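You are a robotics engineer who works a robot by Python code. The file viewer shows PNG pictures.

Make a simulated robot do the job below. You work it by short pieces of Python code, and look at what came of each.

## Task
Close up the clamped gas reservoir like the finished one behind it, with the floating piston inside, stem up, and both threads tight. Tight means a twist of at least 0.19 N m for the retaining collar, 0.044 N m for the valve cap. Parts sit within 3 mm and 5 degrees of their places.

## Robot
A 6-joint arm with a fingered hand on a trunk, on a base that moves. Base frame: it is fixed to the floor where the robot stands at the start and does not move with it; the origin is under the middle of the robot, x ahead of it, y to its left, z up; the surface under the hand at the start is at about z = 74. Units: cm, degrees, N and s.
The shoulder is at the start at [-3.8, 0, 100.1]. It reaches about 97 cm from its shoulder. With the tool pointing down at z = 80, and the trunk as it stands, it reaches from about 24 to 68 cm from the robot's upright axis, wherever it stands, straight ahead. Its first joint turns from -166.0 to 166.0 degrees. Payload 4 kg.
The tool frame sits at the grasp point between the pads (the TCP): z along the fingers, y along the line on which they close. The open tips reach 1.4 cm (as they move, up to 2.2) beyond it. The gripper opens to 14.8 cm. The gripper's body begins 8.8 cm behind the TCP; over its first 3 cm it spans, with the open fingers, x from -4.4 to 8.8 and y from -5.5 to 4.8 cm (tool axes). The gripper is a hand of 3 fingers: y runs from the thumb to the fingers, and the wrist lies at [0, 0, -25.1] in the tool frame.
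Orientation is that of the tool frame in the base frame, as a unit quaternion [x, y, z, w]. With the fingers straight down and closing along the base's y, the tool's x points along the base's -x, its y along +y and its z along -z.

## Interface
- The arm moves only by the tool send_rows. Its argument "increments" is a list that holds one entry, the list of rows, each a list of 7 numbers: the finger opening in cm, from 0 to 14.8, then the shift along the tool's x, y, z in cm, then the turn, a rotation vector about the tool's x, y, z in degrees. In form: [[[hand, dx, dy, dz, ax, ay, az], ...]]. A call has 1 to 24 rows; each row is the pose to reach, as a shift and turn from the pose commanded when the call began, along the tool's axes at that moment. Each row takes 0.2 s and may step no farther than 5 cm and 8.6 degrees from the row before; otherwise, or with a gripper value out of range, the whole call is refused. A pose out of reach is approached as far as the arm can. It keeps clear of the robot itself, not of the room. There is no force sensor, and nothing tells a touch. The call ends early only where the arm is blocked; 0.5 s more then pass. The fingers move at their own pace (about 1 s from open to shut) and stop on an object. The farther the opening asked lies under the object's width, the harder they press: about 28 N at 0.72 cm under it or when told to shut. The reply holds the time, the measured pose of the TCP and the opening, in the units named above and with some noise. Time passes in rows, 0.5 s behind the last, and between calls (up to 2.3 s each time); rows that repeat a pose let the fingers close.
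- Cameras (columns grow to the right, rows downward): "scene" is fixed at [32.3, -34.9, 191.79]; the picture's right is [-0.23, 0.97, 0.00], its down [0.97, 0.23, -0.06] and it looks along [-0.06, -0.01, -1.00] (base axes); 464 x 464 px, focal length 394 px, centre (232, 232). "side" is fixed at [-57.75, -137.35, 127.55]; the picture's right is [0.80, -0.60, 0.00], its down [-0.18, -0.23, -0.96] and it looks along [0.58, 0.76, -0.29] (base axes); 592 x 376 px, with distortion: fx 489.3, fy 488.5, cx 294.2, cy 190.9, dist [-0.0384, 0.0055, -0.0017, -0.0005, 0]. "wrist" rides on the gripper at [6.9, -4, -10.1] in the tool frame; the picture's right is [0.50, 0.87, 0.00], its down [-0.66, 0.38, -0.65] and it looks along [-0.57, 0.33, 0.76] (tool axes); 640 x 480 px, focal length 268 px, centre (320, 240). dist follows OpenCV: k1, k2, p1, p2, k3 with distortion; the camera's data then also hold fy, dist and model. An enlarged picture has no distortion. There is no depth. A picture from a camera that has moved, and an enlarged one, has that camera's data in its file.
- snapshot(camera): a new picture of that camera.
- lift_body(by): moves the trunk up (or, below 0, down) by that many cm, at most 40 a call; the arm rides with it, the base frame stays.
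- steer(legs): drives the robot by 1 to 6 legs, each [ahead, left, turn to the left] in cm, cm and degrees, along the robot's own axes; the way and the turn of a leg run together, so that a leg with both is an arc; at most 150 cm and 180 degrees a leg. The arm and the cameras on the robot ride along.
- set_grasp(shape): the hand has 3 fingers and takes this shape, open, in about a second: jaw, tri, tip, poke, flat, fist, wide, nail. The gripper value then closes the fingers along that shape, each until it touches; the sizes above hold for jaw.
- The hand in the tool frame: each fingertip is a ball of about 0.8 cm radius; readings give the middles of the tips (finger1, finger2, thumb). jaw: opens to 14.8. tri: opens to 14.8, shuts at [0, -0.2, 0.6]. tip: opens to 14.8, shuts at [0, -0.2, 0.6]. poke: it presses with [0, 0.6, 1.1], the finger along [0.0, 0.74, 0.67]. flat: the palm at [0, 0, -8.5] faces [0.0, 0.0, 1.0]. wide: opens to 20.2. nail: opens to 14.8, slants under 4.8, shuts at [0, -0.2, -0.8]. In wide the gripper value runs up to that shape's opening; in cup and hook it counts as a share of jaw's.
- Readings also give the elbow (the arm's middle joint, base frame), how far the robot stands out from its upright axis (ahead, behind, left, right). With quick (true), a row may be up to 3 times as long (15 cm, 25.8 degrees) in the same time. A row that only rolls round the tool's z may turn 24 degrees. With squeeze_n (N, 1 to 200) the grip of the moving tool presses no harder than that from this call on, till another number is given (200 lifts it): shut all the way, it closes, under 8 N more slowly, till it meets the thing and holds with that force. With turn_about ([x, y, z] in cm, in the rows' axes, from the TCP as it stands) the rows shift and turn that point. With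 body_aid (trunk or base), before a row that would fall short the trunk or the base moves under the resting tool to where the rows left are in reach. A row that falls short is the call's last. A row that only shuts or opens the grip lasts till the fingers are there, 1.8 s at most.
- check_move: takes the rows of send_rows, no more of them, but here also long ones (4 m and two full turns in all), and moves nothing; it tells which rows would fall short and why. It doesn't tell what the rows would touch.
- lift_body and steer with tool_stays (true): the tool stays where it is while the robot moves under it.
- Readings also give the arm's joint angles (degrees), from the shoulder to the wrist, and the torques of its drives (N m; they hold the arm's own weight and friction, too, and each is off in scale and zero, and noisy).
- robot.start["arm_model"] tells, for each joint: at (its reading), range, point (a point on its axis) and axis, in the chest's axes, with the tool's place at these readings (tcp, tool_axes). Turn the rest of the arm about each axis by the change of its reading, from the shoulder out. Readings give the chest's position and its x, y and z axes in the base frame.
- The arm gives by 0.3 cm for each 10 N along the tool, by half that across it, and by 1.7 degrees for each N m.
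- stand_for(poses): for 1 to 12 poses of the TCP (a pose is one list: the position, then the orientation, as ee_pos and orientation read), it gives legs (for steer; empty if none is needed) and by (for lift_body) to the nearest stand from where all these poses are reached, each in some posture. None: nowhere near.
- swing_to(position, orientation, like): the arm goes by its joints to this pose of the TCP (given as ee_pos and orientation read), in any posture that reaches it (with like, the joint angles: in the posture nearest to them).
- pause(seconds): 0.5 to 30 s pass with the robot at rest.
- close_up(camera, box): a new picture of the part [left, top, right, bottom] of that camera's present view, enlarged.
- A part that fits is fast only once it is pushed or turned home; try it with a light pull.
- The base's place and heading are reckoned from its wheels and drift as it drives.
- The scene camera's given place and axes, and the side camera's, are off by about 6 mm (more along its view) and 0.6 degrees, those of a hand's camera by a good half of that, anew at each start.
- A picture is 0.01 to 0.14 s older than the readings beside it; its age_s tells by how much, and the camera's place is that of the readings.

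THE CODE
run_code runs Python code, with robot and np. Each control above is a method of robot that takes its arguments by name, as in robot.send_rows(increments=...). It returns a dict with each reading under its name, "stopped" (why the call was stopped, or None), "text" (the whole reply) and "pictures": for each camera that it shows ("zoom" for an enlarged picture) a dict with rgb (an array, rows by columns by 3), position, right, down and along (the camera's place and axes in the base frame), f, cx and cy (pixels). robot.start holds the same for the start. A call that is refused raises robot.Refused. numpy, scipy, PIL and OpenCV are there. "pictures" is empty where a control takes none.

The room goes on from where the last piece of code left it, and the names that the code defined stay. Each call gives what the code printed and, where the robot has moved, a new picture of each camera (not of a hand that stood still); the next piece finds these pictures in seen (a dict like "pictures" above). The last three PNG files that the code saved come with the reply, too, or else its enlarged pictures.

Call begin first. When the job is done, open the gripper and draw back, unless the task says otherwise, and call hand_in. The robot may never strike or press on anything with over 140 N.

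Request:
begin()

```text
The code runs in /workdir/runs/start0.
time: 0.0
ee_pos: [27.75, -20.68, 102.32]
orientation: [-0.001, 1.0, -0.001, 0.0]
grip_width: 14.79
shape: jaw
fingertips: [[7.11, 4.07, 0.56], [-7.18, 4.13, 0.51], [-0.04, -8.14, 0.6]]
joint angles: [38.9, -8.3, 0.0, 112.1, 7.7, 67.6, -131.3]
joint torques: [1.5, -10.56, -0.3, -6.65, -0.07, -0.02, 0.02]
elbow: [2.5, 1.45, 137.4]
trunk travel left (down, up): [-15.0, 16.7]
robot x, y, heading: [0.08, -0.1, 0.1]
stands out: [36.0, 31.6, 34.9, 29.7]
chest position: [-6.72, -0.08, 100.69]
chest axes: [[0.9806, 0.0001, -0.196], [-0.0001, 1.0, 0.0001], [0.196, -0.0001, 0.9806]]
at 0 s; pictures: scene, wrist, side
```

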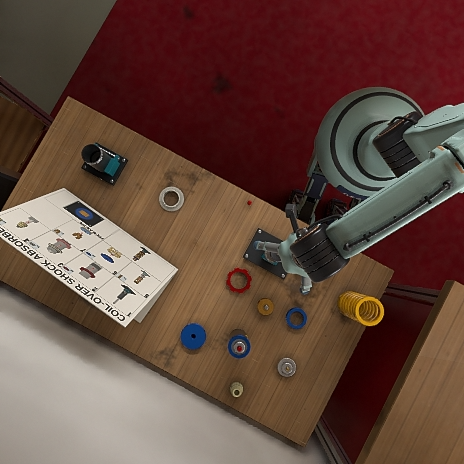

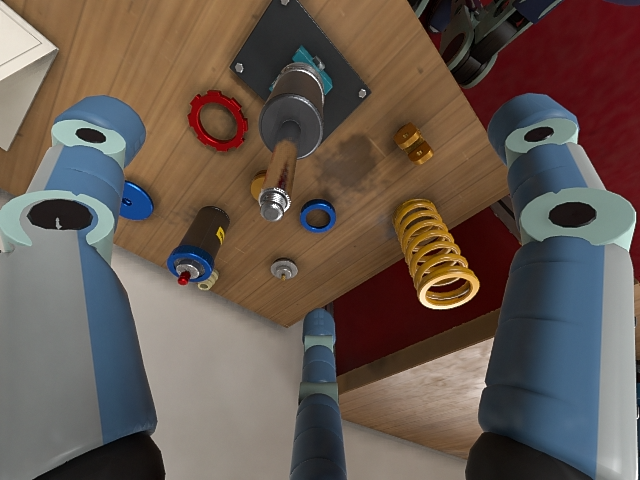

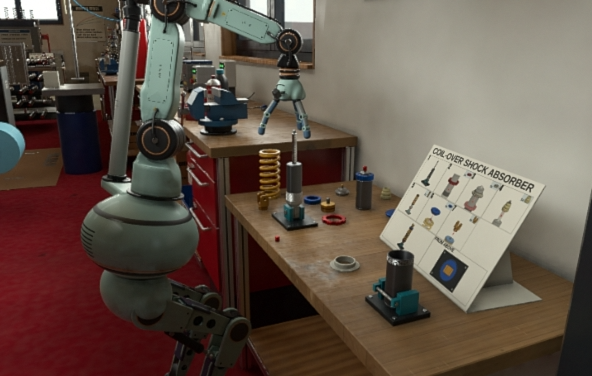

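```python
print(robot.start.keys())
print(robot.start['arm_model'])
from PIL import Image
def save(p,name,scale=1):
    im=Image.fromarray(np.asarray(p['rgb']).astype(np.uint8))
    if scale!=1: im=im.resize((int(im.width*scale),int(im.height*scale)),Image.LANCZOS)
    im.save(name)
r=robot.close_up(camera='side',box=[360,130,560,330]); save(r['pictures']['zoom'],'a.png'); print({k:v for k,v in r['pictures']['zoom'].items() if k!='rgb'}, r['pictures']['zoom']['rgb'].shape)
r=robot.close_up(camera='side',box=[240,120,400,280]); save(r['pictures']['zoom'],'b.png')
r=robot.close_up(camera='scene',box=[160,240,330,410]); save(r['pictures']['zoom'],'c.png')
```

```text
dict_keys(['stopped', 'text', 'time', 'ee_pos', 'orientation', 'grip_width', 'shape', 'fingertips', 'joint angles', 'joint torques', 'elbow', 'trunk travel left (down, up)', 'robot x, y, heading', 'stands out', 'chest position', 'chest axes', 'pictures', 'arm_model'])
{'at': [38.88, -8.35, 0.0, 112.11, 7.67, 67.59, -131.28], 'range': [[-164.0, 164.0], [-84.0, 118.0], [0.0, 0.0], [2.0, 147.0], [-164.0, 164.0], [-115.0, 115.0], [-172.0, 172.0]], 'point': [[3.0, 0.01, -16.75], [3.0, 0.01, 0.0], [1.73, 1.04, 11.11], [1.7, 1.07, 37.6], [10.76, -6.25, 38.66], [28.53, -20.57, 33.07], [29.9, -20.57, 26.2]], 'axis': [[0.0, -0.0001, -1.0], [0.6278, 0.7784, -0.0001], [0.0, 0.0, 0.0], [0.6278, 0.7784, -0.0001], [0.756, -0.6098, -0.2379], [0.6469, 0.7515, 0.1295], [0.1959, 0.0003, -0.9806]], 'slides': [False, False, False, False, False, False, False], 'tcp': [33.44, -20.57, 8.48], 'tool_axes': [[-0.9806, -0.0001, -0.1959], [-0.0001, 1.0, 0.0003], [0.1959, 0.0003, -0.9806]]}
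{'position': array([ -57.75, -137.35,  127.55]), 'right': array([ 0.7981, -0.6026,  0.    ]), 'down': array([-0.1766, -0.2338, -0.9561]), 'along': array([ 0.5761,  0.763 , -0.293 ]), 'f': 913.8, 'cx': 21.4, 'cy': 114.6, 'age_s': 0.024} (380, 592, 3)
at 0 s; pictures: a.png, b.png, c.png
```

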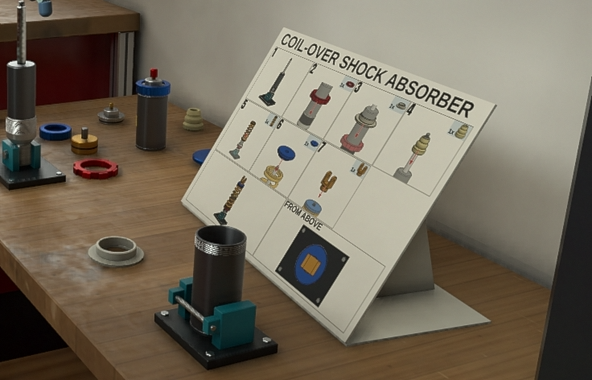

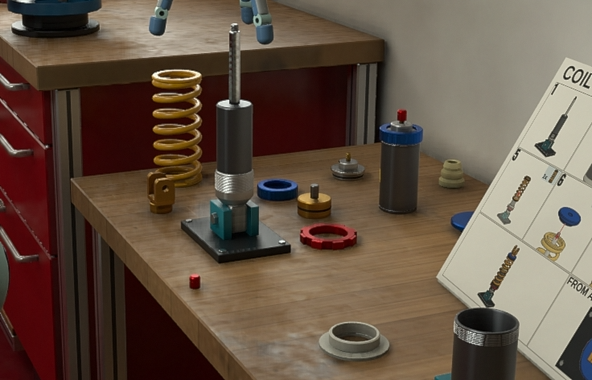

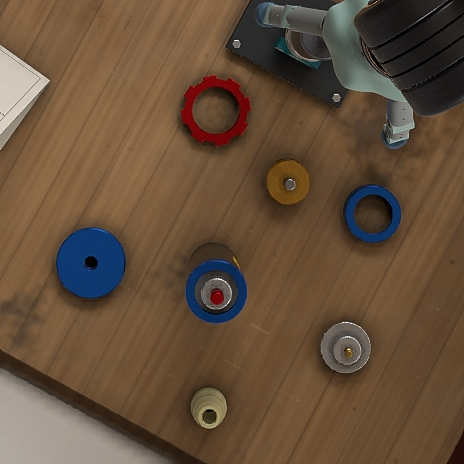

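```python
r=robot.close_up(camera='side',box=[295,155,395,225]); save(r['pictures']['zoom'],'a.png',1.7)
r=robot.close_up(camera='side',box=[345,240,445,330]); save(r['pictures']['zoom'],'b.png',1.7)
r=robot.close_up(camera='scene',box=[65,120,145,200]); save(r['pictures']['zoom'],'c.png',1.7)
```

```text
at 0 s; pictures: a.png, b.png, c.png
```

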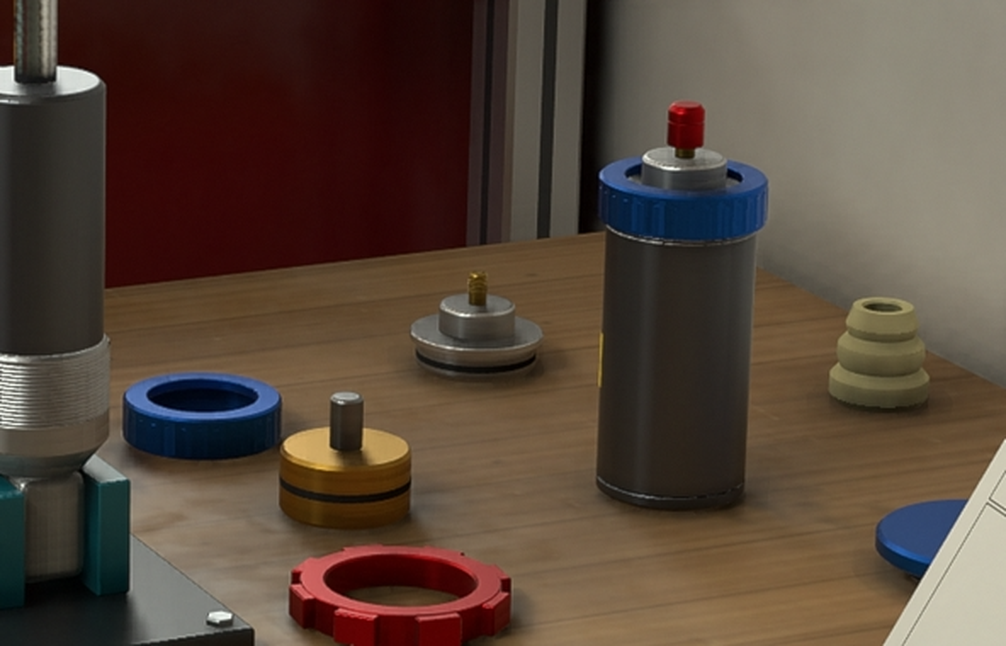

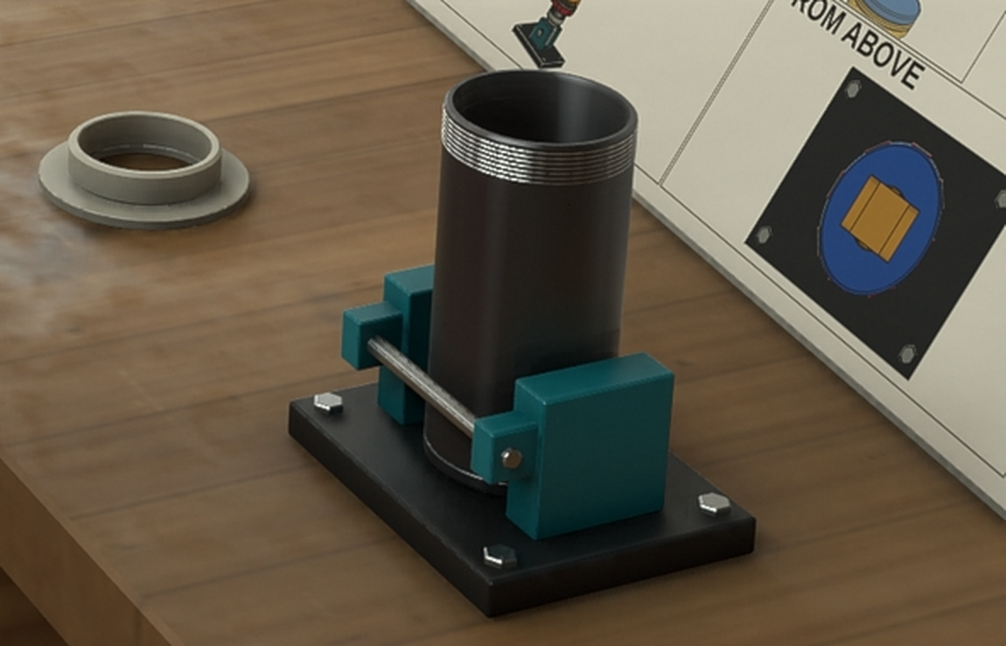

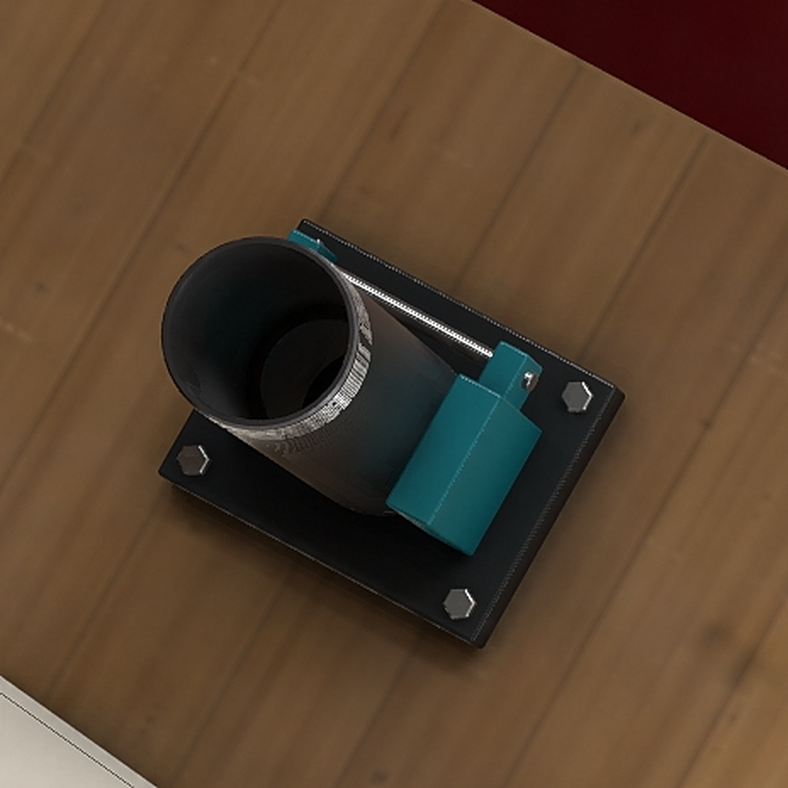

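```python
r=robot.close_up(camera='wrist',box=[150,190,270,300]); save(r['pictures']['zoom'],'a.png',1.5)
r=robot.close_up(camera='wrist',box=[240,160,360,290]); save(r['pictures']['zoom'],'b.png',1.5)
r=robot.close_up(camera='scene',box=[220,292,315,387]); save(r['pictures']['zoom'],'c.png',1.7)
```

```text
at 0 s; pictures: a.png, b.png, c.png
```

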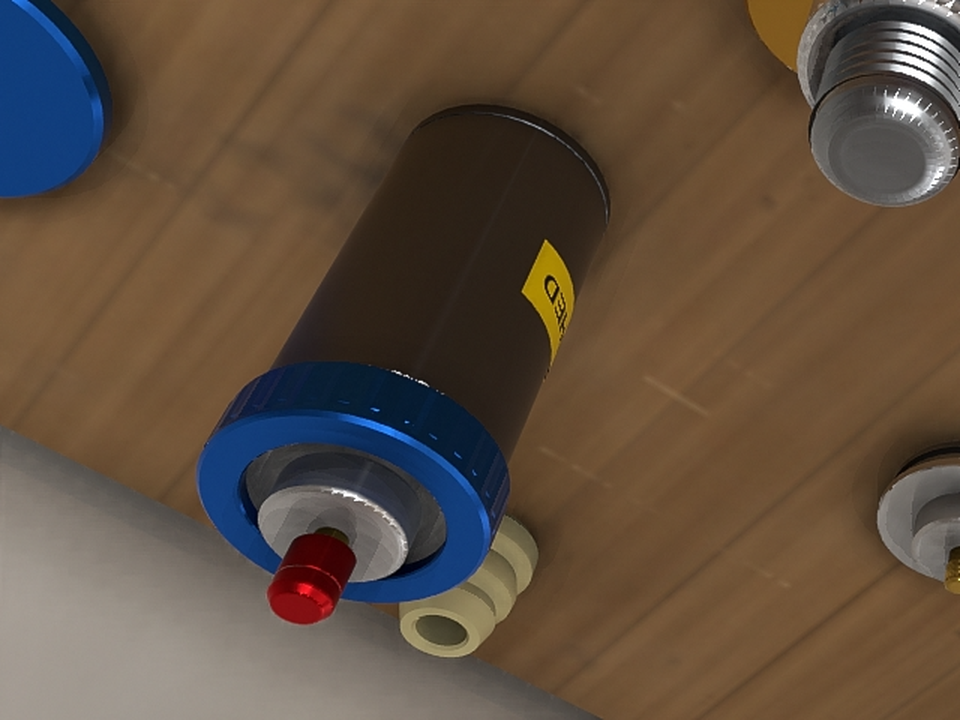

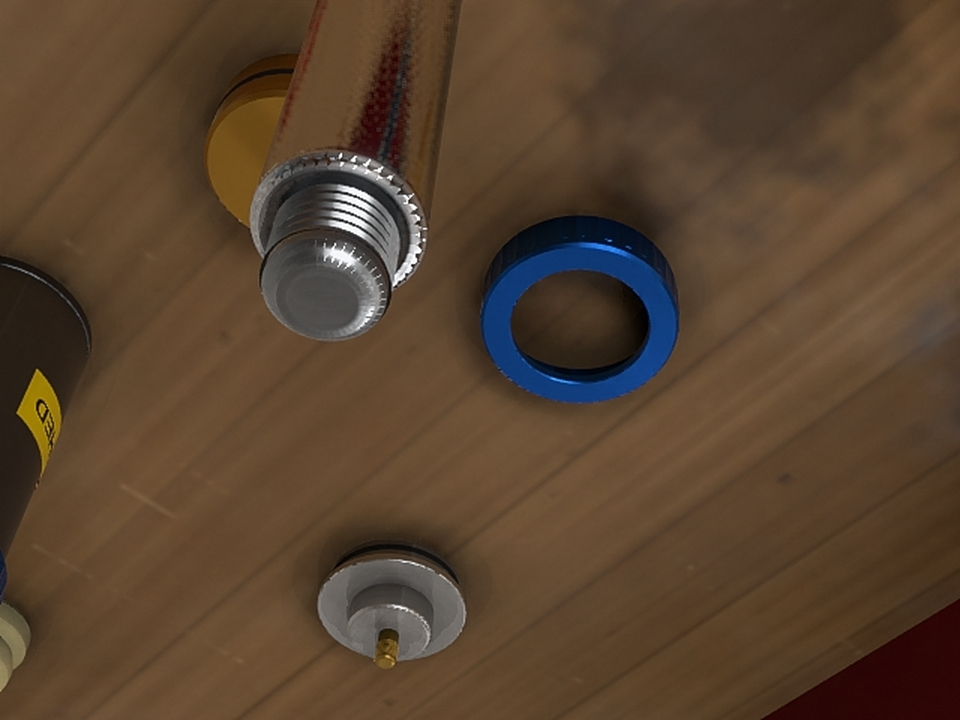

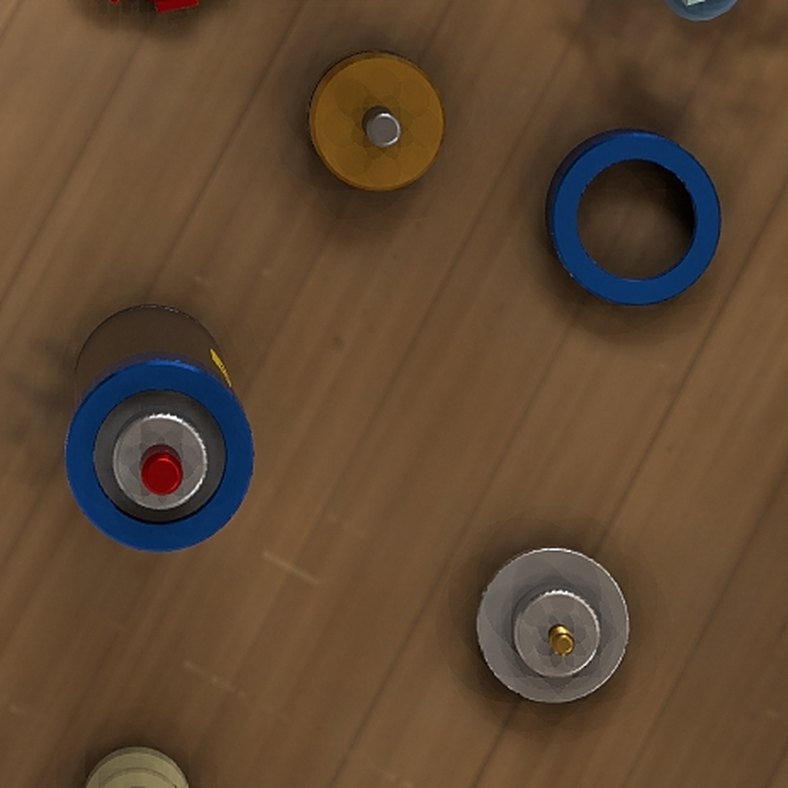

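```python
from scipy.spatial.transform import Rotation as Rot
import cv2
np.set_printoptions(precision=2,suppress=True,linewidth=150)
def ray(p,u,v):
    x=(u-p['cx'])/p['f']; y=(v-p['cy'])/p.get('fy',p['f'])
    if p.get('dist') is not None:
        K=np.array([[p['f'],0,p['cx']],[0,p.get('fy',p['f']),p['cy']],[0,0,1.]])
        x,y=cv2.undistortPoints(np.array([[[u,v]]],float),K,np.array(p['dist'],float))[0,0]
    d=np.array(p['right'])*x+np.array(p['down'])*y+np.array(p['along'])
    return np.array(p['position'],float),d/np.linalg.norm(d)
def onz(p,u,v,z):
    o,d=ray(p,u,v); return o+d*(z-o[2])/d[2]
def proj(p,X):
    X=np.atleast_2d(np.array(X,float))-np.array(p['position'])
    z=X@np.array(p['along']); x=X@np.array(p['right'])/z; y=X@np.array(p['down'])/z
    if p.get('dist') is not None:
        k1,k2,p1,p2,k3=p['dist']; r2=x*x+y*y; s=1+k1*r2+k2*r2**2+k3*r2**3
        x,y=x*s+2*p1*x*y+p2*(r2+2*x*x), y*s+p1*(r2+2*y*y)+2*p2*x*y
    return np.stack([x*p['f']+p['cx'],y*p.get('fy',p['f'])+p['cy']],-1).squeeze()
def tri(rays):
    A=np.zeros((3,3));b=np.zeros(3)
    for o,d in rays:
        M=np.eye(3)-np.outer(d,d);A+=M;b+=M@o
    X=np.linalg.solve(A,b)
    return X,[round(float(np.linalg.norm(np.cross(X-o,d))),2) for o,d in rays]
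P0=robot.start['pictures']
for k in P0: print(k,{a:b for a,b in P0[k].items() if a!='rgb'})
S=P0['scene'];D=P0['side'];W=P0['wrist']
for n,(s,d,w) in dict(res=((91.5,153.6),(401,254.5),None),cap=((249.5,203),(277,238),None),pist=((266,307.5),(328.5,197.5),None),valve=((287.7,369),(342.5,184),(284,277)),fin=((239.5,349),(364.5,166),(182.7,281.5)),col=((296.7,318.5),(313,197.5),(318,217))).items():
    rr=[ray(S,*s),ray(D,*d)]
    if w: rr.append(ray(W,*w))
    print(n,*tri(rr))
for n,uv in dict(c1=(68,96),c2=(394,270),c3=(303,446),shock=(272,252),spring=(352,303),red=(239,281),bluedisk=(193,336),bump=(236,388),seat=(172,199),sign1=(179,269),sign2=(64,188)).items(): print(n,onz(S,*uv,74))
```

```text
scene {'position': array([ 32.3 , -34.9 , 191.79]), 'right': array([-0.23,  0.97,  0.  ]), 'down': array([ 0.97,  0.23, -0.06]), 'along': array([-0.06, -0.01, -1.  ]), 'f': 394.3, 'cx': 232.0, 'cy': 232.0, 'age_s': 0.015}
wrist {'position': array([ 20.93, -24.6 , 112.49]), 'right': array([-0.5 ,  0.87,  0.  ]), 'down': array([0.65, 0.38, 0.65]), 'along': array([ 0.57,  0.33, -0.76]), 'f': 267.6, 'cx': 320.0, 'cy': 240.0, 'age_s': 0.026}
side {'position': array([ -57.75, -137.35,  127.55]), 'right': array([ 0.8, -0.6,  0. ]), 'down': array([-0.18, -0.23, -0.96]), 'along': array([ 0.58,  0.76, -0.29]), 'f': 489.3, 'cx': 294.2, 'cy': 190.9, 'fy': 488.5, 'dist': array([-0.04,  0.01, -0.  , -0.  ,  0.  ]), 'model': 'radial', 'age_s': 0.024}
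res [ 14.09 -78.24  86.37] [0.13, 0.13]
cap [ 15.4  -33.18  74.67] [0.44, 0.44]
pist [ 44.1  -21.82  78.2 ] [0.36, 0.36]
valve [ 59.55 -11.29  77.46] [0.84, 0.23, 0.8]
fin [ 55.   -26.95  88.31] [0.56, 0.34, 0.27]
col [ 45.24 -11.72  75.13] [0.73, 0.26, 0.81]
c1 [ -3.57 -94.93  74.  ]
c2 [25.26 12.98 74.  ]
c3 [81.07 -2.18 74.  ]
shock [ 28.43 -23.55  74.  ]
spring [37.66  2.89 74.  ]
red [ 39.08 -31.15  74.  ]
bluedisk [ 57.89 -40.63  74.  ]
bump [ 69.55 -24.85  74.  ]
seat [ 19.87 -56.4   74.  ]
sign1 [ 39.75 -49.34  74.  ]
sign2 [ 24.14 -88.86  74.  ]
at 0 s; pictures: none, as the robot has not moved
```

```python
print('rod top',tri([ray(D,294.5,131),ray(W,273,208)]))
def Rdown(yaw):
    return Rot.from_euler('z',yaw,degrees=True)*Rot.from_quat([0,1,0,0])
def pose(p,yaw): return list(map(float,p))+list(map(float,Rdown(yaw).as_quat()))
rs=[robot.pause(seconds=0.5) for i in range(6)]
for r in rs: print(r['ee_pos'],r['orientation'],r['grip_width'],r['joint angles'],r['joint torques'],r['robot x, y, heading'])
print(rs[-1]['text'])
ps=[pose((44.1,-21.8,77),0),pose((59.5,-11.3,76),0),pose((45.2,-11.7,75),0),pose((15.4,-33.2,75),0),pose((14.1,-78.2,87),0),pose((14.1,-78.2,100),0)]
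print(robot.stand_for(poses=ps)['text'])
print(robot.stand_for(poses=ps[:3]+ps[4:])['text'])
print(robot.stand_for(poses=ps[4:])['text'])
```

```text
rod top (array([ 28.37, -23.06, 102.08]), [0.25, 0.25])
[27.75, -20.67, 102.33] [-0.001, 1.0, -0.001, 0.0] 14.79 [38.9, -8.4, 0.0, 112.1, 7.7, 67.6, -131.3] [1.39, -10.29, -0.18, -6.43, -0.04, 0.0, 0.03] [0.08, -0.1, 0.1]
[27.75, -20.67, 102.32] [-0.001, 1.0, -0.001, 0.0] 14.79 [38.9, -8.3, 0.0, 112.1, 7.7, 67.6, -131.3] [1.22, -10.53, -0.18, -6.42, -0.04, 0.01, 0.03] [0.08, -0.1, 0.1]
[27.75, -20.67, 102.32] [-0.001, 1.0, -0.001, 0.0] 14.79 [38.9, -8.3, 0.0, 112.1, 7.7, 67.6, -131.3] [1.23, -10.47, -0.09, -6.59, -0.03, 0.02, 0.03] [0.08, -0.1, 0.1]
[27.75, -20.67, 102.32] [-0.001, 1.0, -0.001, 0.0] 14.79 [38.9, -8.3, 0.0, 112.1, 7.7, 67.6, -131.3] [1.46, -10.55, -0.26, -6.45, -0.04, -0.01, 0.02] [0.08, -0.1, 0.1]
[27.75, -20.67, 102.32] [-0.001, 1.0, -0.001, 0.0] 14.79 [38.9, -8.3, 0.0, 112.1, 7.7, 67.6, -131.3] [1.34, -10.77, -0.17, -6.44, -0.04, 0.01, 0.03] [0.08, -0.1, 0.1]
[27.75, -20.67, 102.33] [-0.001, 1.0, -0.001, 0.0] 14.79 [38.9, -8.3, 0.0, 112.1, 7.7, 67.6, -131.3] [1.28, -10.62, -0.25, -6.52, -0.04, 0.02, 0.03] [0.08, -0.1, 0.1]
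time: 3.1
ee_pos: [27.75, -20.67, 102.33]
orientation: [-0.001, 1.0, -0.001, 0.0]
grip_width: 14.79
shape: jaw
fingertips: [[7.11, 4.07, 0.56], [-7.18, 4.13, 0.51], [-0.04, -8.14, 0.6]]
joint angles: [38.9, -8.3, 0.0, 112.1, 7.7, 67.6, -131.3]
joint torques: [1.28, -10.62, -0.25, -6.52, -0.04, 0.02, 0.03]
elbow: [2.5, 1.45, 137.4]
trunk travel left (down, up): [-15.0, 16.7]
robot x, y, heading: [0.08, -0.1, 0.1]
stands out: [36.0, 31.6, 34.9, 29.7]
chest position: [-6.72, -0.06, 100.69]
chest axes: [[0.9806, 0.0001, -0.196], [-0.0001, 1.0, 0.0], [0.196, 0.0, 0.9806]]
legs: None
by: None
legs: None
by: None
legs: None
by: None
at 3 s; pictures: scene, wrist, side
```

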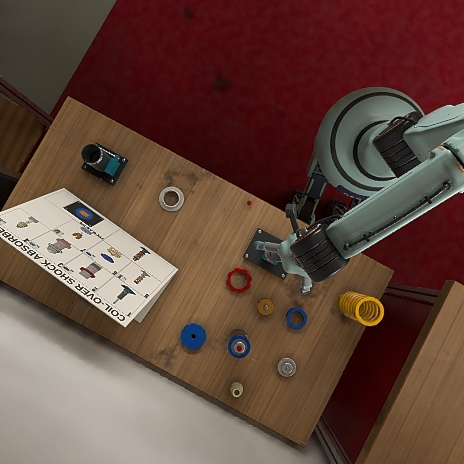

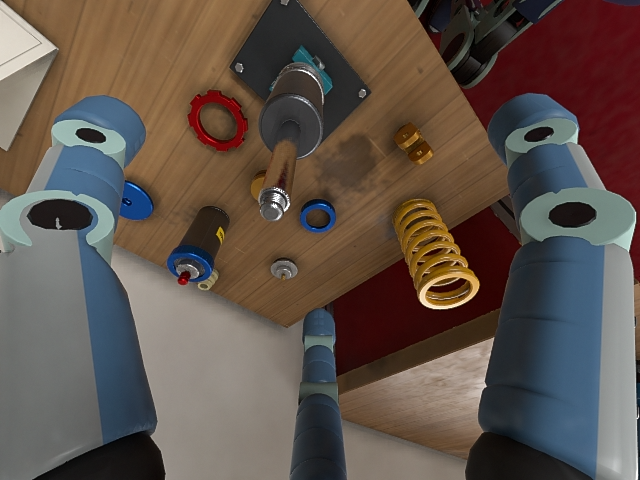

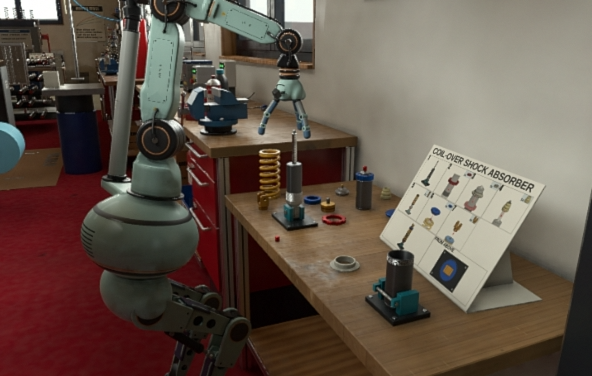

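```python
class St: pass
st=St()
def upd(r):
    st.r=r; st.p=np.array(r['ee_pos'],float); st.R=Rot.from_quat(r['orientation'])
    return r
def sync():
    st.cp=st.p.copy(); st.cR=st.R
def yaw_of(R):
    x=R.apply([1,0,0]); return np.degrees(np.arctan2(-x[1],-x[0]))
def show(tag=''):
    r=st.r
    z=st.R.apply([0,0,1])
    print(tag,'p',st.p,'yaw %.1f'%yaw_of(st.R),'tilt',np.degrees(z[:2]),'d',st.p-st.cp,'g',r['grip_width'],'J',r['joint angles'],'T',r['joint torques'],'stop',r['stopped'])
def rows_to(p,R,g,step=3.0,astep=7.0,p0=None,R0=None,nmin=1):
    p0=st.cp if p0 is None else p0; R0=st.cR if R0 is None else R0
    rv=(R0.inv()*R).as_rotvec()
    n=int(max(nmin,np.ceil(np.linalg.norm(p-p0)/step),np.ceil(np.degrees(np.linalg.norm(rv))/astep)))
    return [(g,p0+(p-p0)*i/n,R0*Rot.from_rotvec(rv*i/n)) for i in range(1,n+1)]
def enc(ws):
    return [[float(g)]+list(map(float,st.cR.inv().apply(p-st.cp)))+list(map(float,np.degrees((st.cR.inv()*R).as_rotvec()))) for g,p,R in ws]
def send(ws,**kw):
    i=0
    while i<len(ws):
        n=0
        while n<24 and i+n<len(ws) and np.degrees((st.cR.inv()*ws[i+n][2]).magnitude())<170: n+=1
        ch=ws[i:i+n]; i+=n
        r=upd(robot.send_rows(increments=[enc(ch)],**kw))
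        st.g=ch[-1][0]
        if r['stopped']:
            print('STOPPED',r['stopped']); print(r['text']); sync(); return r
        st.cp=ch[-1][1].copy(); st.cR=ch[-1][2]
    return r
def move(p=None,yaw=None,g=None,R=None,step=3.0,astep=7.0,hold=0,nmin=1,**kw):
    p=st.cp.copy() if p is None else np.array(p,float)
    if R is None: R=st.cR if yaw is None else Rdown(yaw)
    g=st.g if g is None else g
    ws=rows_to(p,R,g,step,astep,nmin=nmin); ws+= [ws[-1]]*hold
    return send(ws,**kw)
def check(p,yaw,g=None):
    ws=rows_to(np.array(p,float),Rdown(yaw),st.g if g is None else g,step=10,astep=20)
    return robot.check_move(increments=[enc(ws)])['text']
upd(rs[-1]); sync(); st.g=14.8
move(st.cp+[0,0,9],yaw=0); show()
print(robot.stand_for(poses=[pose((14.1,-78.2,90),-80)]))
print(robot.stand_for(poses=[pose((45,-20,90),0)]))
print(check((14.1,-78.2,100),-60))
print(check((59.5,-11.3,76),0))
```

```text
p [ 27.88 -20.82 111.39] yaw 0.1 tilt [ 0.11 -0.11] d [ 0.13 -0.15  0.06] g 14.79 J [41.0, -10.2, 0.0, 99.3, 7.5, 82.3, -131.4] T [0.79, -9.61, -0.17, -6.82, -0.08, 0.08, 0.08] stop None
{'stopped': None, 'text': 'legs: None\nby: None', 'legs': None, 'by': None, 'pictures': {}}
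{'stopped': None, 'text': 'legs: []\nby: 0.0', 'legs': [], 'by': 0.0, 'pictures': {}}
would fall short: row 6, 7 (row 6: the arm is stretched; short by 6.9 cm and 7.0 degrees; no clear posture reaches the last pose from here; it does with the base 0.0 cm ahead and -20.0 to the left; with body_aid the robot looks for a place from which the rows are in reach)
fingertips at the last pose, as now bent (base frame): [[14.0, -69.9, 99.4], [21.1, -82.2, 99.4], [6.9, -82.2, 99.4]]
every row is in reach
fingertips at the last pose, as now bent (base frame): [[52.4, -7.1, 75.5], [66.6, -7.1, 75.5], [59.5, -19.4, 75.5]]
at 4 s; pictures: scene, wrist, side
```

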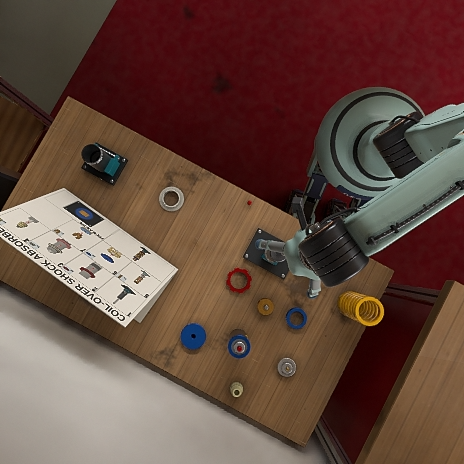

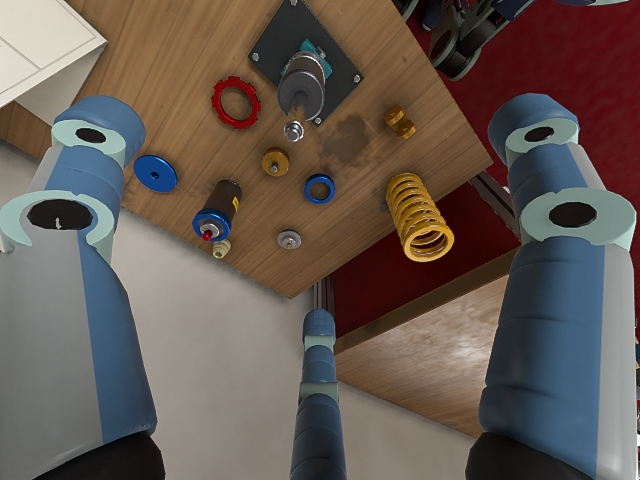

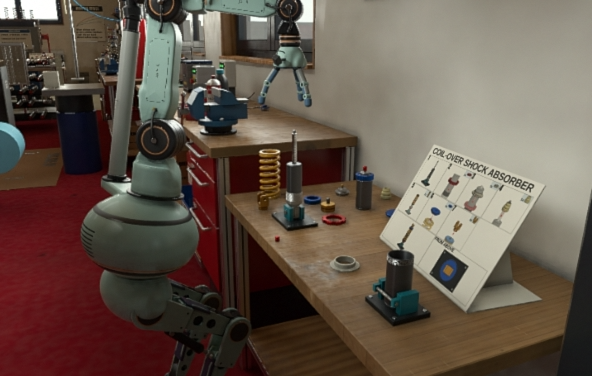

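```python
upd(robot.pause(seconds=1)); show(); print(st.r['stands out'],st.r['chest position'])
print(proj(S,[0,0,0]),proj(S,[0,0,74]),proj(S,[0,-30,0]))
r=robot.close_up(camera='scene',box=[250,70,464,284]); save(r['pictures']['zoom'],'a.png',1.7)
r=robot.close_up(camera='side',box=[60,170,400,376]); save(r['pictures']['zoom'],'b.png',1.7)
```

```text
p [ 27.78 -20.72 111.21] yaw 0.1 tilt [ 0.   -0.11] d [ 0.03 -0.05 -0.12] g 14.79 J [41.0, -10.1, 0.0, 99.3, 7.5, 82.3, -131.4] T [1.33, -10.01, -0.27, -6.63, -0.05, 0.0, 0.04] stop None
[36.1, 31.6, 34.9, 29.8] [-6.72, -0.06, 100.69]
[316.68 207.96] [369.25 178.24] [256.95 193.9 ]
at 5 s; pictures: scene, wrist, side, a.png, b.png
```

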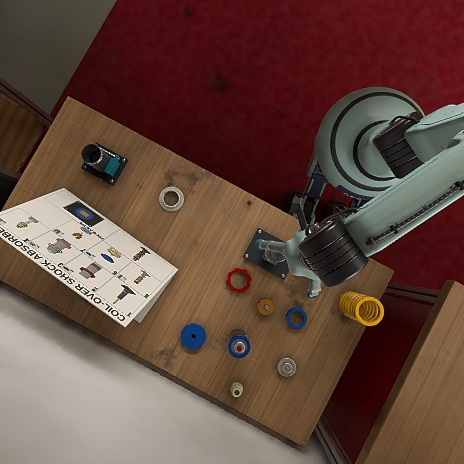

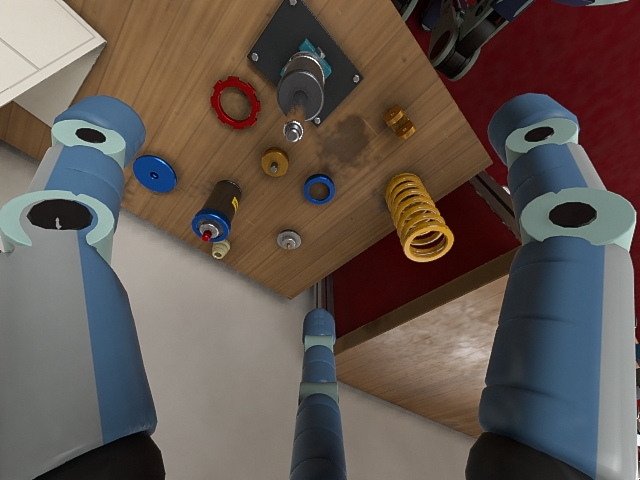

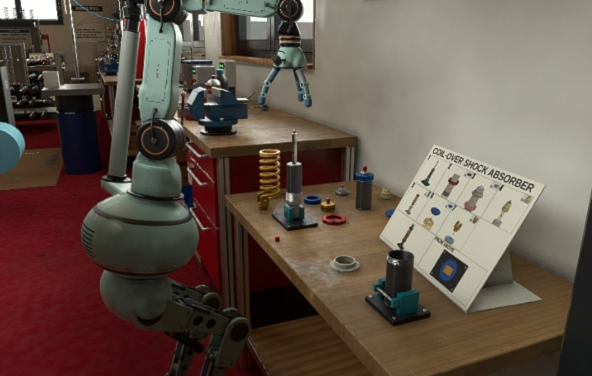

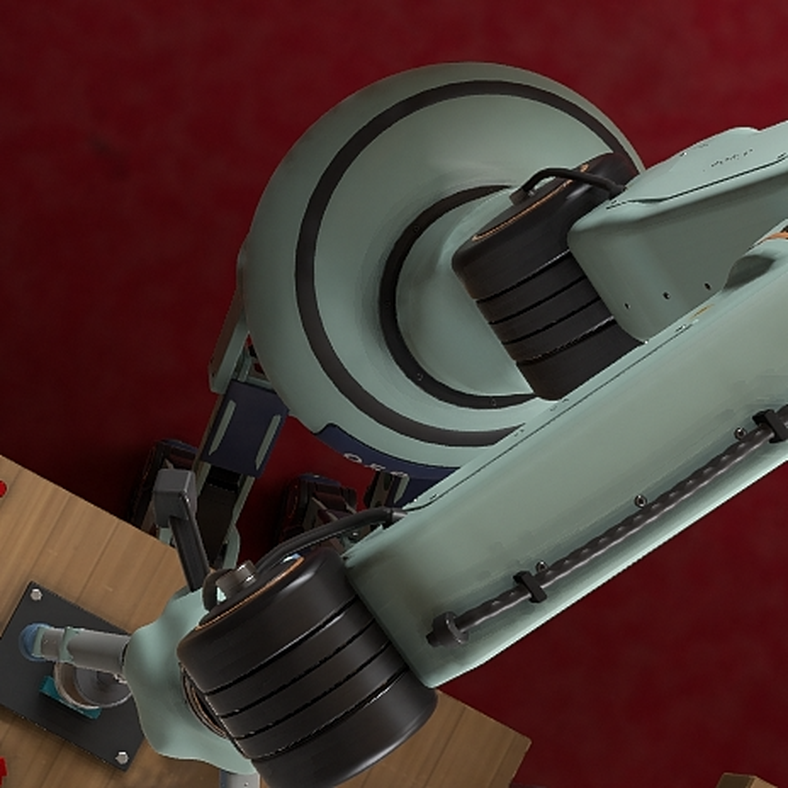

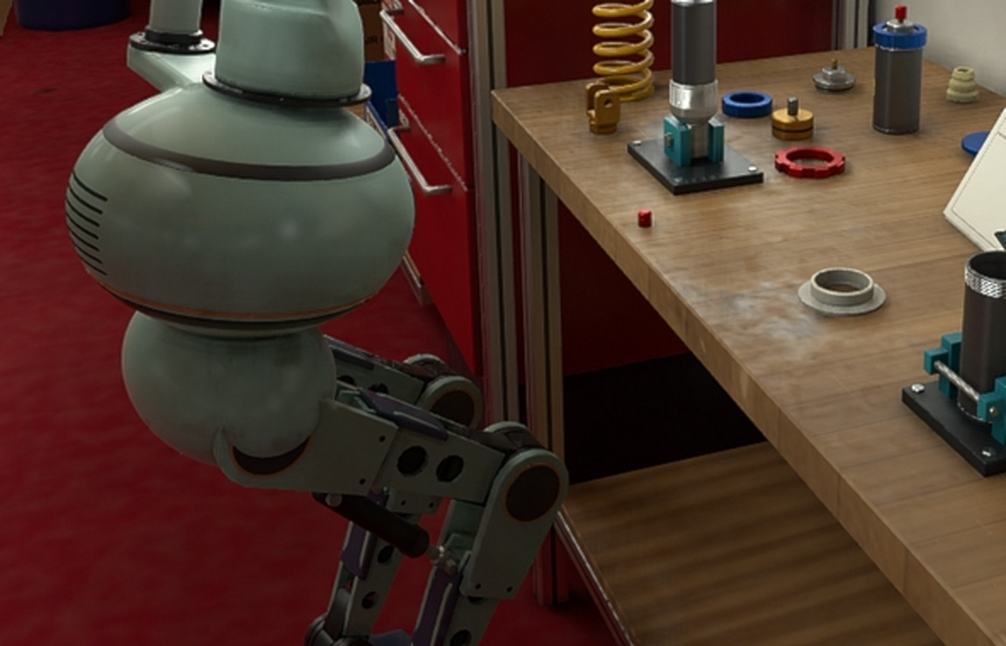

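```python
r=upd(robot.steer(legs=[[0,0,-15],[0,-22,0]])); print(r['text'])
upd(robot.pause(seconds=1)); sync(); show()
for p,y in [((59.5,-11.3,76),0),((59.5,-11.3,90),0),((15.4,-33.2,75),-15),((14.1,-78.2,100),-60),((14.1,-78.2,86),-60)]:
    print(p,check(p,y))
```

```text
time: 8.7
ee_pos: [16.36, -48.42, 111.32]
orientation: [0.125, 0.992, 0.0, 0.0]
grip_width: 14.79
shape: jaw
fingertips: [[7.11, 4.07, 0.56], [-7.18, 4.13, 0.51], [-0.04, -8.14, 0.6]]
joint angles: [41.0, -10.1, 0.0, 99.3, 7.5, 82.3, -131.5]
joint torques: [1.37, -10.03, -0.09, -6.62, -0.02, 0.03, -0.01]
elbow: [-3.42, -20.21, 137.42]
trunk travel left (down, up): [-15.0, 16.7]
robot x, y, heading: [-5.48, -21.54, -14.5]
stands out: [36.1, 31.6, 34.9, 29.9]
chest position: [-12.02, -19.74, 100.66]
chest axes: [[0.9504, -0.2415, -0.196], [0.2464, 0.9692, 0.0003], [0.1899, -0.0486, 0.9806]]
 p [ 16.36 -48.41 111.33] yaw -14.4 tilt [0. 0.] d [0. 0. 0.] g 14.79 J [41.0, -10.1, 0.0, 99.3, 7.5, 82.3, -131.5] T [1.22, -10.09, -0.31, -6.7, -0.05, -0.01, 0.02] stop None
(59.5, -11.3, 76) every row is in reach
fingertips at the last pose, as now bent (base frame): [[52.4, -7.1, 75.4], [66.6, -7.1, 75.4], [59.5, -19.4, 75.4]]
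(59.5, -11.3, 90) every row is in reach
fingertips at the last pose, as now bent (base frame): [[52.4, -7.1, 89.4], [66.6, -7.1, 89.4], [59.5, -19.4, 89.4]]
(15.4, -33.2, 75) would fall short: row 4 (row 4: joint 3 at its end (1 is at the shoulder); short by 1.0 cm and 0.0 degrees; the last pose is in reach with the trunk moved by 5.0 cm; with body_aid the robot looks for a place from which the rows are in reach)
fingertips at the last pose, as now bent (base frame): [[9.6, -27.4, 74.4], [23.3, -31.0, 74.4], [13.3, -41.1, 74.4]]
(14.1, -78.2, 100) every row is in reach
fingertips at the last pose, as now bent (base frame): [[14.2, -70.0, 99.4], [21.3, -82.3, 99.4], [7.1, -82.3, 99.4]]
(14.1, -78.2, 86) every row is in reach
fingertips at the last pose, as now bent (base frame): [[14.2, -70.0, 85.4], [21.3, -82.2, 85.4], [7.1, -82.3, 85.4]]
at 10 s; pictures: scene, wrist, side
```

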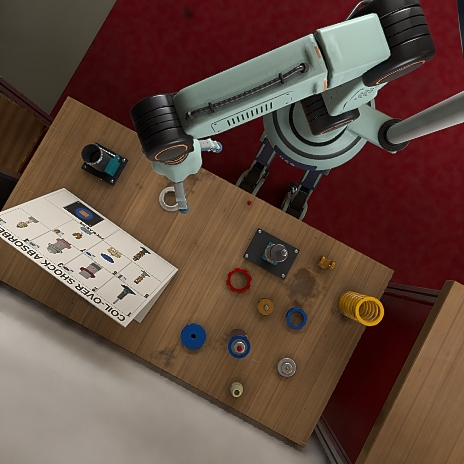

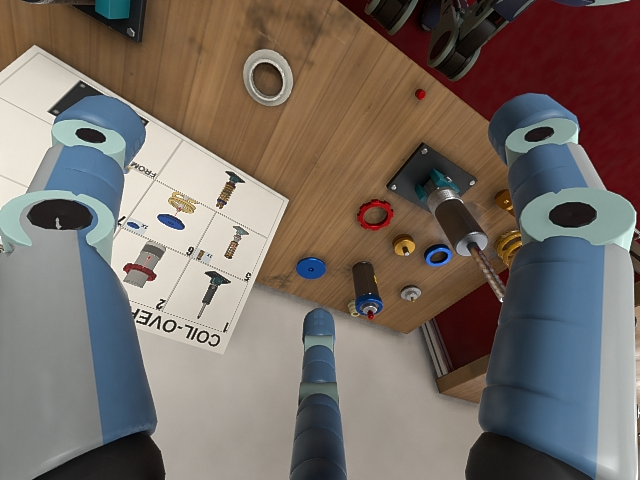

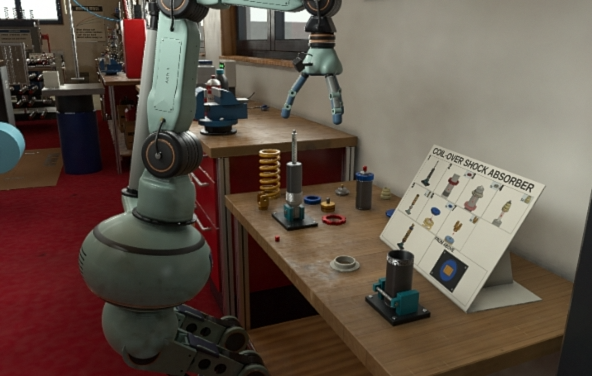

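```python
move([14.1,-78.2,108],yaw=-30); move([14.1,-78.2,97]); upd(robot.pause(seconds=1)); show()
r=robot.close_up(camera='wrist',box=[220,60,420,260]); save(r['pictures']['zoom'],'a.png',1.5)
print({k:v for k,v in r['pictures']['zoom'].items() if k!='rgb'})
print(r['text'])
```

```text
p [ 14.43 -78.23  96.96] yaw -29.8 tilt [0.03 0.11] d [ 0.33 -0.03 -0.04] g 14.79 J [57.5, 35.4, 0.0, 60.1, 9.7, 78.7, -133.4] T [3.84, -23.17, -0.21, -6.7, -0.05, 0.03, 0.03] stop None
{'position': array([  6.36, -78.32, 107.08]), 'right': array([-0.,  1.,  0.]), 'down': array([0.76, 0.  , 0.65]), 'along': array([ 0.65,  0.  , -0.76]), 'f': 642.2, 'cx': 320.0, 'cy': 432.0, 'age_s': 0.047}
2.40 times; it has an f, cx and cy of its own
at 15 s; pictures: scene, wrist, side, a.png
```

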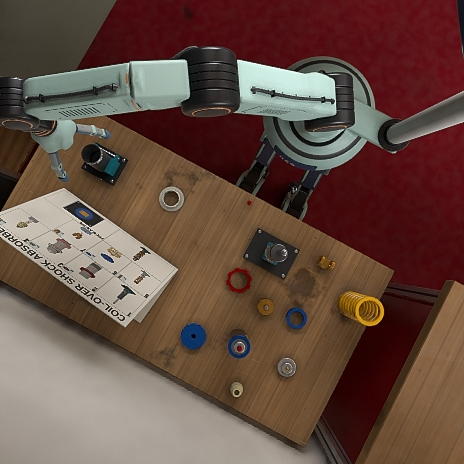

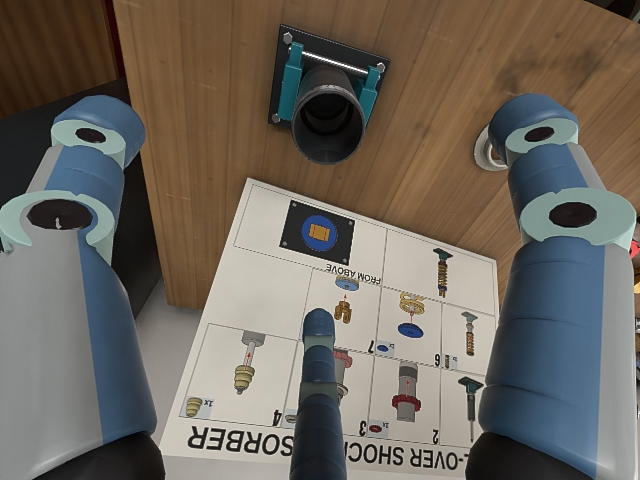

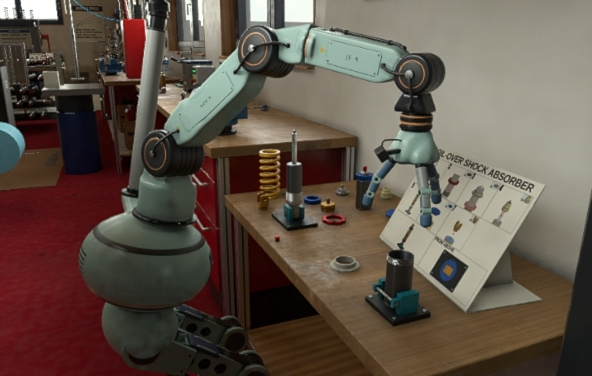

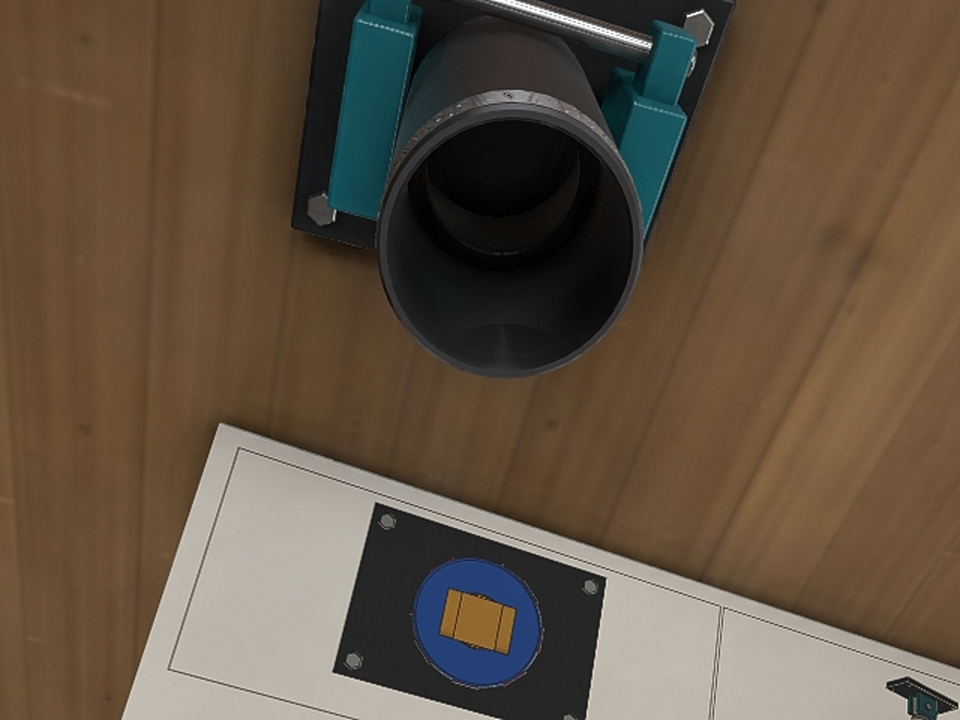

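```python
for i in range(5):
    upd(robot.pause(seconds=0.5)); print(st.r['time'],st.p,st.r['orientation'],st.r['chest position'],st.r['robot x, y, heading'])
np.set_printoptions(precision=3,suppress=True,linewidth=170)
def snap(cam='wrist'):
    r=robot.snapshot(camera=cam); return r['pictures'][cam]
r=robot.snapshot(camera='wrist'); print(r['text'], r.keys()); print({k:v for k,v in r['pictures']['wrist'].items() if k!='rgb'})
def zoom_at(X,half,cam='wrist',p=None):
    p=snap(cam) if p is None else p
    u,v=proj(p,X); H,Wd=p['rgb'].shape[:2]
    hw=half*Wd/H; hh=half
    u=np.clip(u,hw,Wd-hw); v=np.clip(v,hh,H-hh)
    r=robot.close_up(camera=cam,box=[int(round(u-hw)),int(round(v-hh)),int(round(u+hw)),int(round(v+hh))])
    return r['pictures']['zoom']
cal=[]
def grab(X,half=75,wait=1.5):
    upd(robot.pause(seconds=wait))
    p=snap(); z=zoom_at(X,half,p=p)
    d=dict(p=st.p.copy(),R=st.R,full=p,zoom=z,J=st.r['joint angles']); return d
RES=np.array([14.3,-77.7,86.4])
for pos,yaw in [([14.1,-78.2,97],-30),([14.1,-78.2,97],-90),([14.1,-78.2,97],-150),([14.1,-78.2,97],-210),([14.1,-78.2,97],-270),([14.1,-78.2,97],-320)]:
    move(pos,yaw=yaw); cal.append(grab(RES+[0,0,-3])); show()
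Image.fromarray(np.vstack([np.hstack([c['zoom']['rgb'] for c in cal[i:i+3]]) for i in (0,3)])).save('a.png')
```

```text
15.1 [ 14.43 -78.23  96.96] [0.257, 0.966, 0.001, 0.0] [-12.02, -19.74, 100.66] [-5.49, -21.56, -14.5]
15.6 [ 14.43 -78.23  96.96] [0.257, 0.966, 0.001, 0.0] [-12.02, -19.74, 100.66] [-5.49, -21.56, -14.5]
16.1 [ 14.43 -78.23  96.96] [0.257, 0.966, 0.001, 0.0] [-12.02, -19.74, 100.66] [-5.49, -21.56, -14.5]
16.6 [ 14.43 -78.23  96.96] [0.257, 0.966, 0.001, 0.0] [-12.02, -19.74, 100.66] [-5.49, -21.56, -14.5]
17.1 [ 14.43 -78.23  96.96] [0.257, 0.966, 0.001, 0.0] [-12.02, -19.74, 100.66] [-5.49, -21.56, -14.5]
taken dict_keys(['stopped', 'text', 'taken', 'pictures'])
{'position': array([  6.36, -78.32, 107.08]), 'right': array([-0.004,  1.   ,  0.002]), 'down': array([0.757, 0.002, 0.653]), 'along': array([ 0.653,  0.004, -0.757]), 'f': 267.6, 'cx': 320.0, 'cy': 240.0, 'age_s': 0.029}
 p [ 14.43 -78.23  96.96] yaw -29.8 tilt [0.029 0.111] d [ 0.33 -0.03 -0.04] g 14.79 J [57.5, 35.4, 0.0, 60.1, 9.7, 78.7, -133.4] T [3.88, -23.51, -0.19, -6.54, -0.05, -0.01, 0.0] stop None
 p [ 14.16 -78.25  96.88] yaw -89.9 tilt [0.081 0.081] d [ 0.06 -0.05 -0.12] g 14.79 J [57.7, 35.2, 0.0, 60.4, 9.8, 78.5, -73.4] T [3.8, -23.28, -0.31, -6.66, -0.03, 0.03, 0.04] stop None
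 p [ 14.21 -78.33  96.88] yaw -150.1 tilt [-0.03   0.111] d [ 0.11 -0.13 -0.12] g 14.79 J [57.6, 35.2, 0.0, 60.5, 9.7, 78.4, -13.4] T [3.74, -23.21, -0.34, -6.51, 0.02, 0.05, 0.02] stop None
 p [ 14.13 -78.23  97.08] yaw 149.9 tilt [-0.111  0.03 ] d [ 0.03 -0.03  0.08] g 14.79 J [57.7, 35.3, 0.0, 60.2, 9.7, 78.7, 46.7] T [3.88, -23.24, -0.24, -6.59, 0.02, 0.02, 0.0] stop None
 p [ 14.22 -78.25  97.08] yaw 90.1 tilt [0.243 0.243] d [ 0.12 -0.05  0.08] g 14.79 J [57.8, 35.2, 0.0, 60.4, 10.0, 78.6, 106.4] T [3.85, -23.25, -0.22, -6.53, 0.03, 0.0, 0.03] stop None
 p [ 14.27 -78.06  97.03] yaw 40.3 tilt [0.029 0.255] d [0.17 0.14 0.03] g 14.79 J [57.6, 35.3, 0.0, 60.3, 9.8, 78.6, 156.3] T [3.79, -23.4, -0.16, -6.71, 0.02, -0.03, 0.03] stop None
at 37 s; pictures: scene, wrist, side, a.png
```

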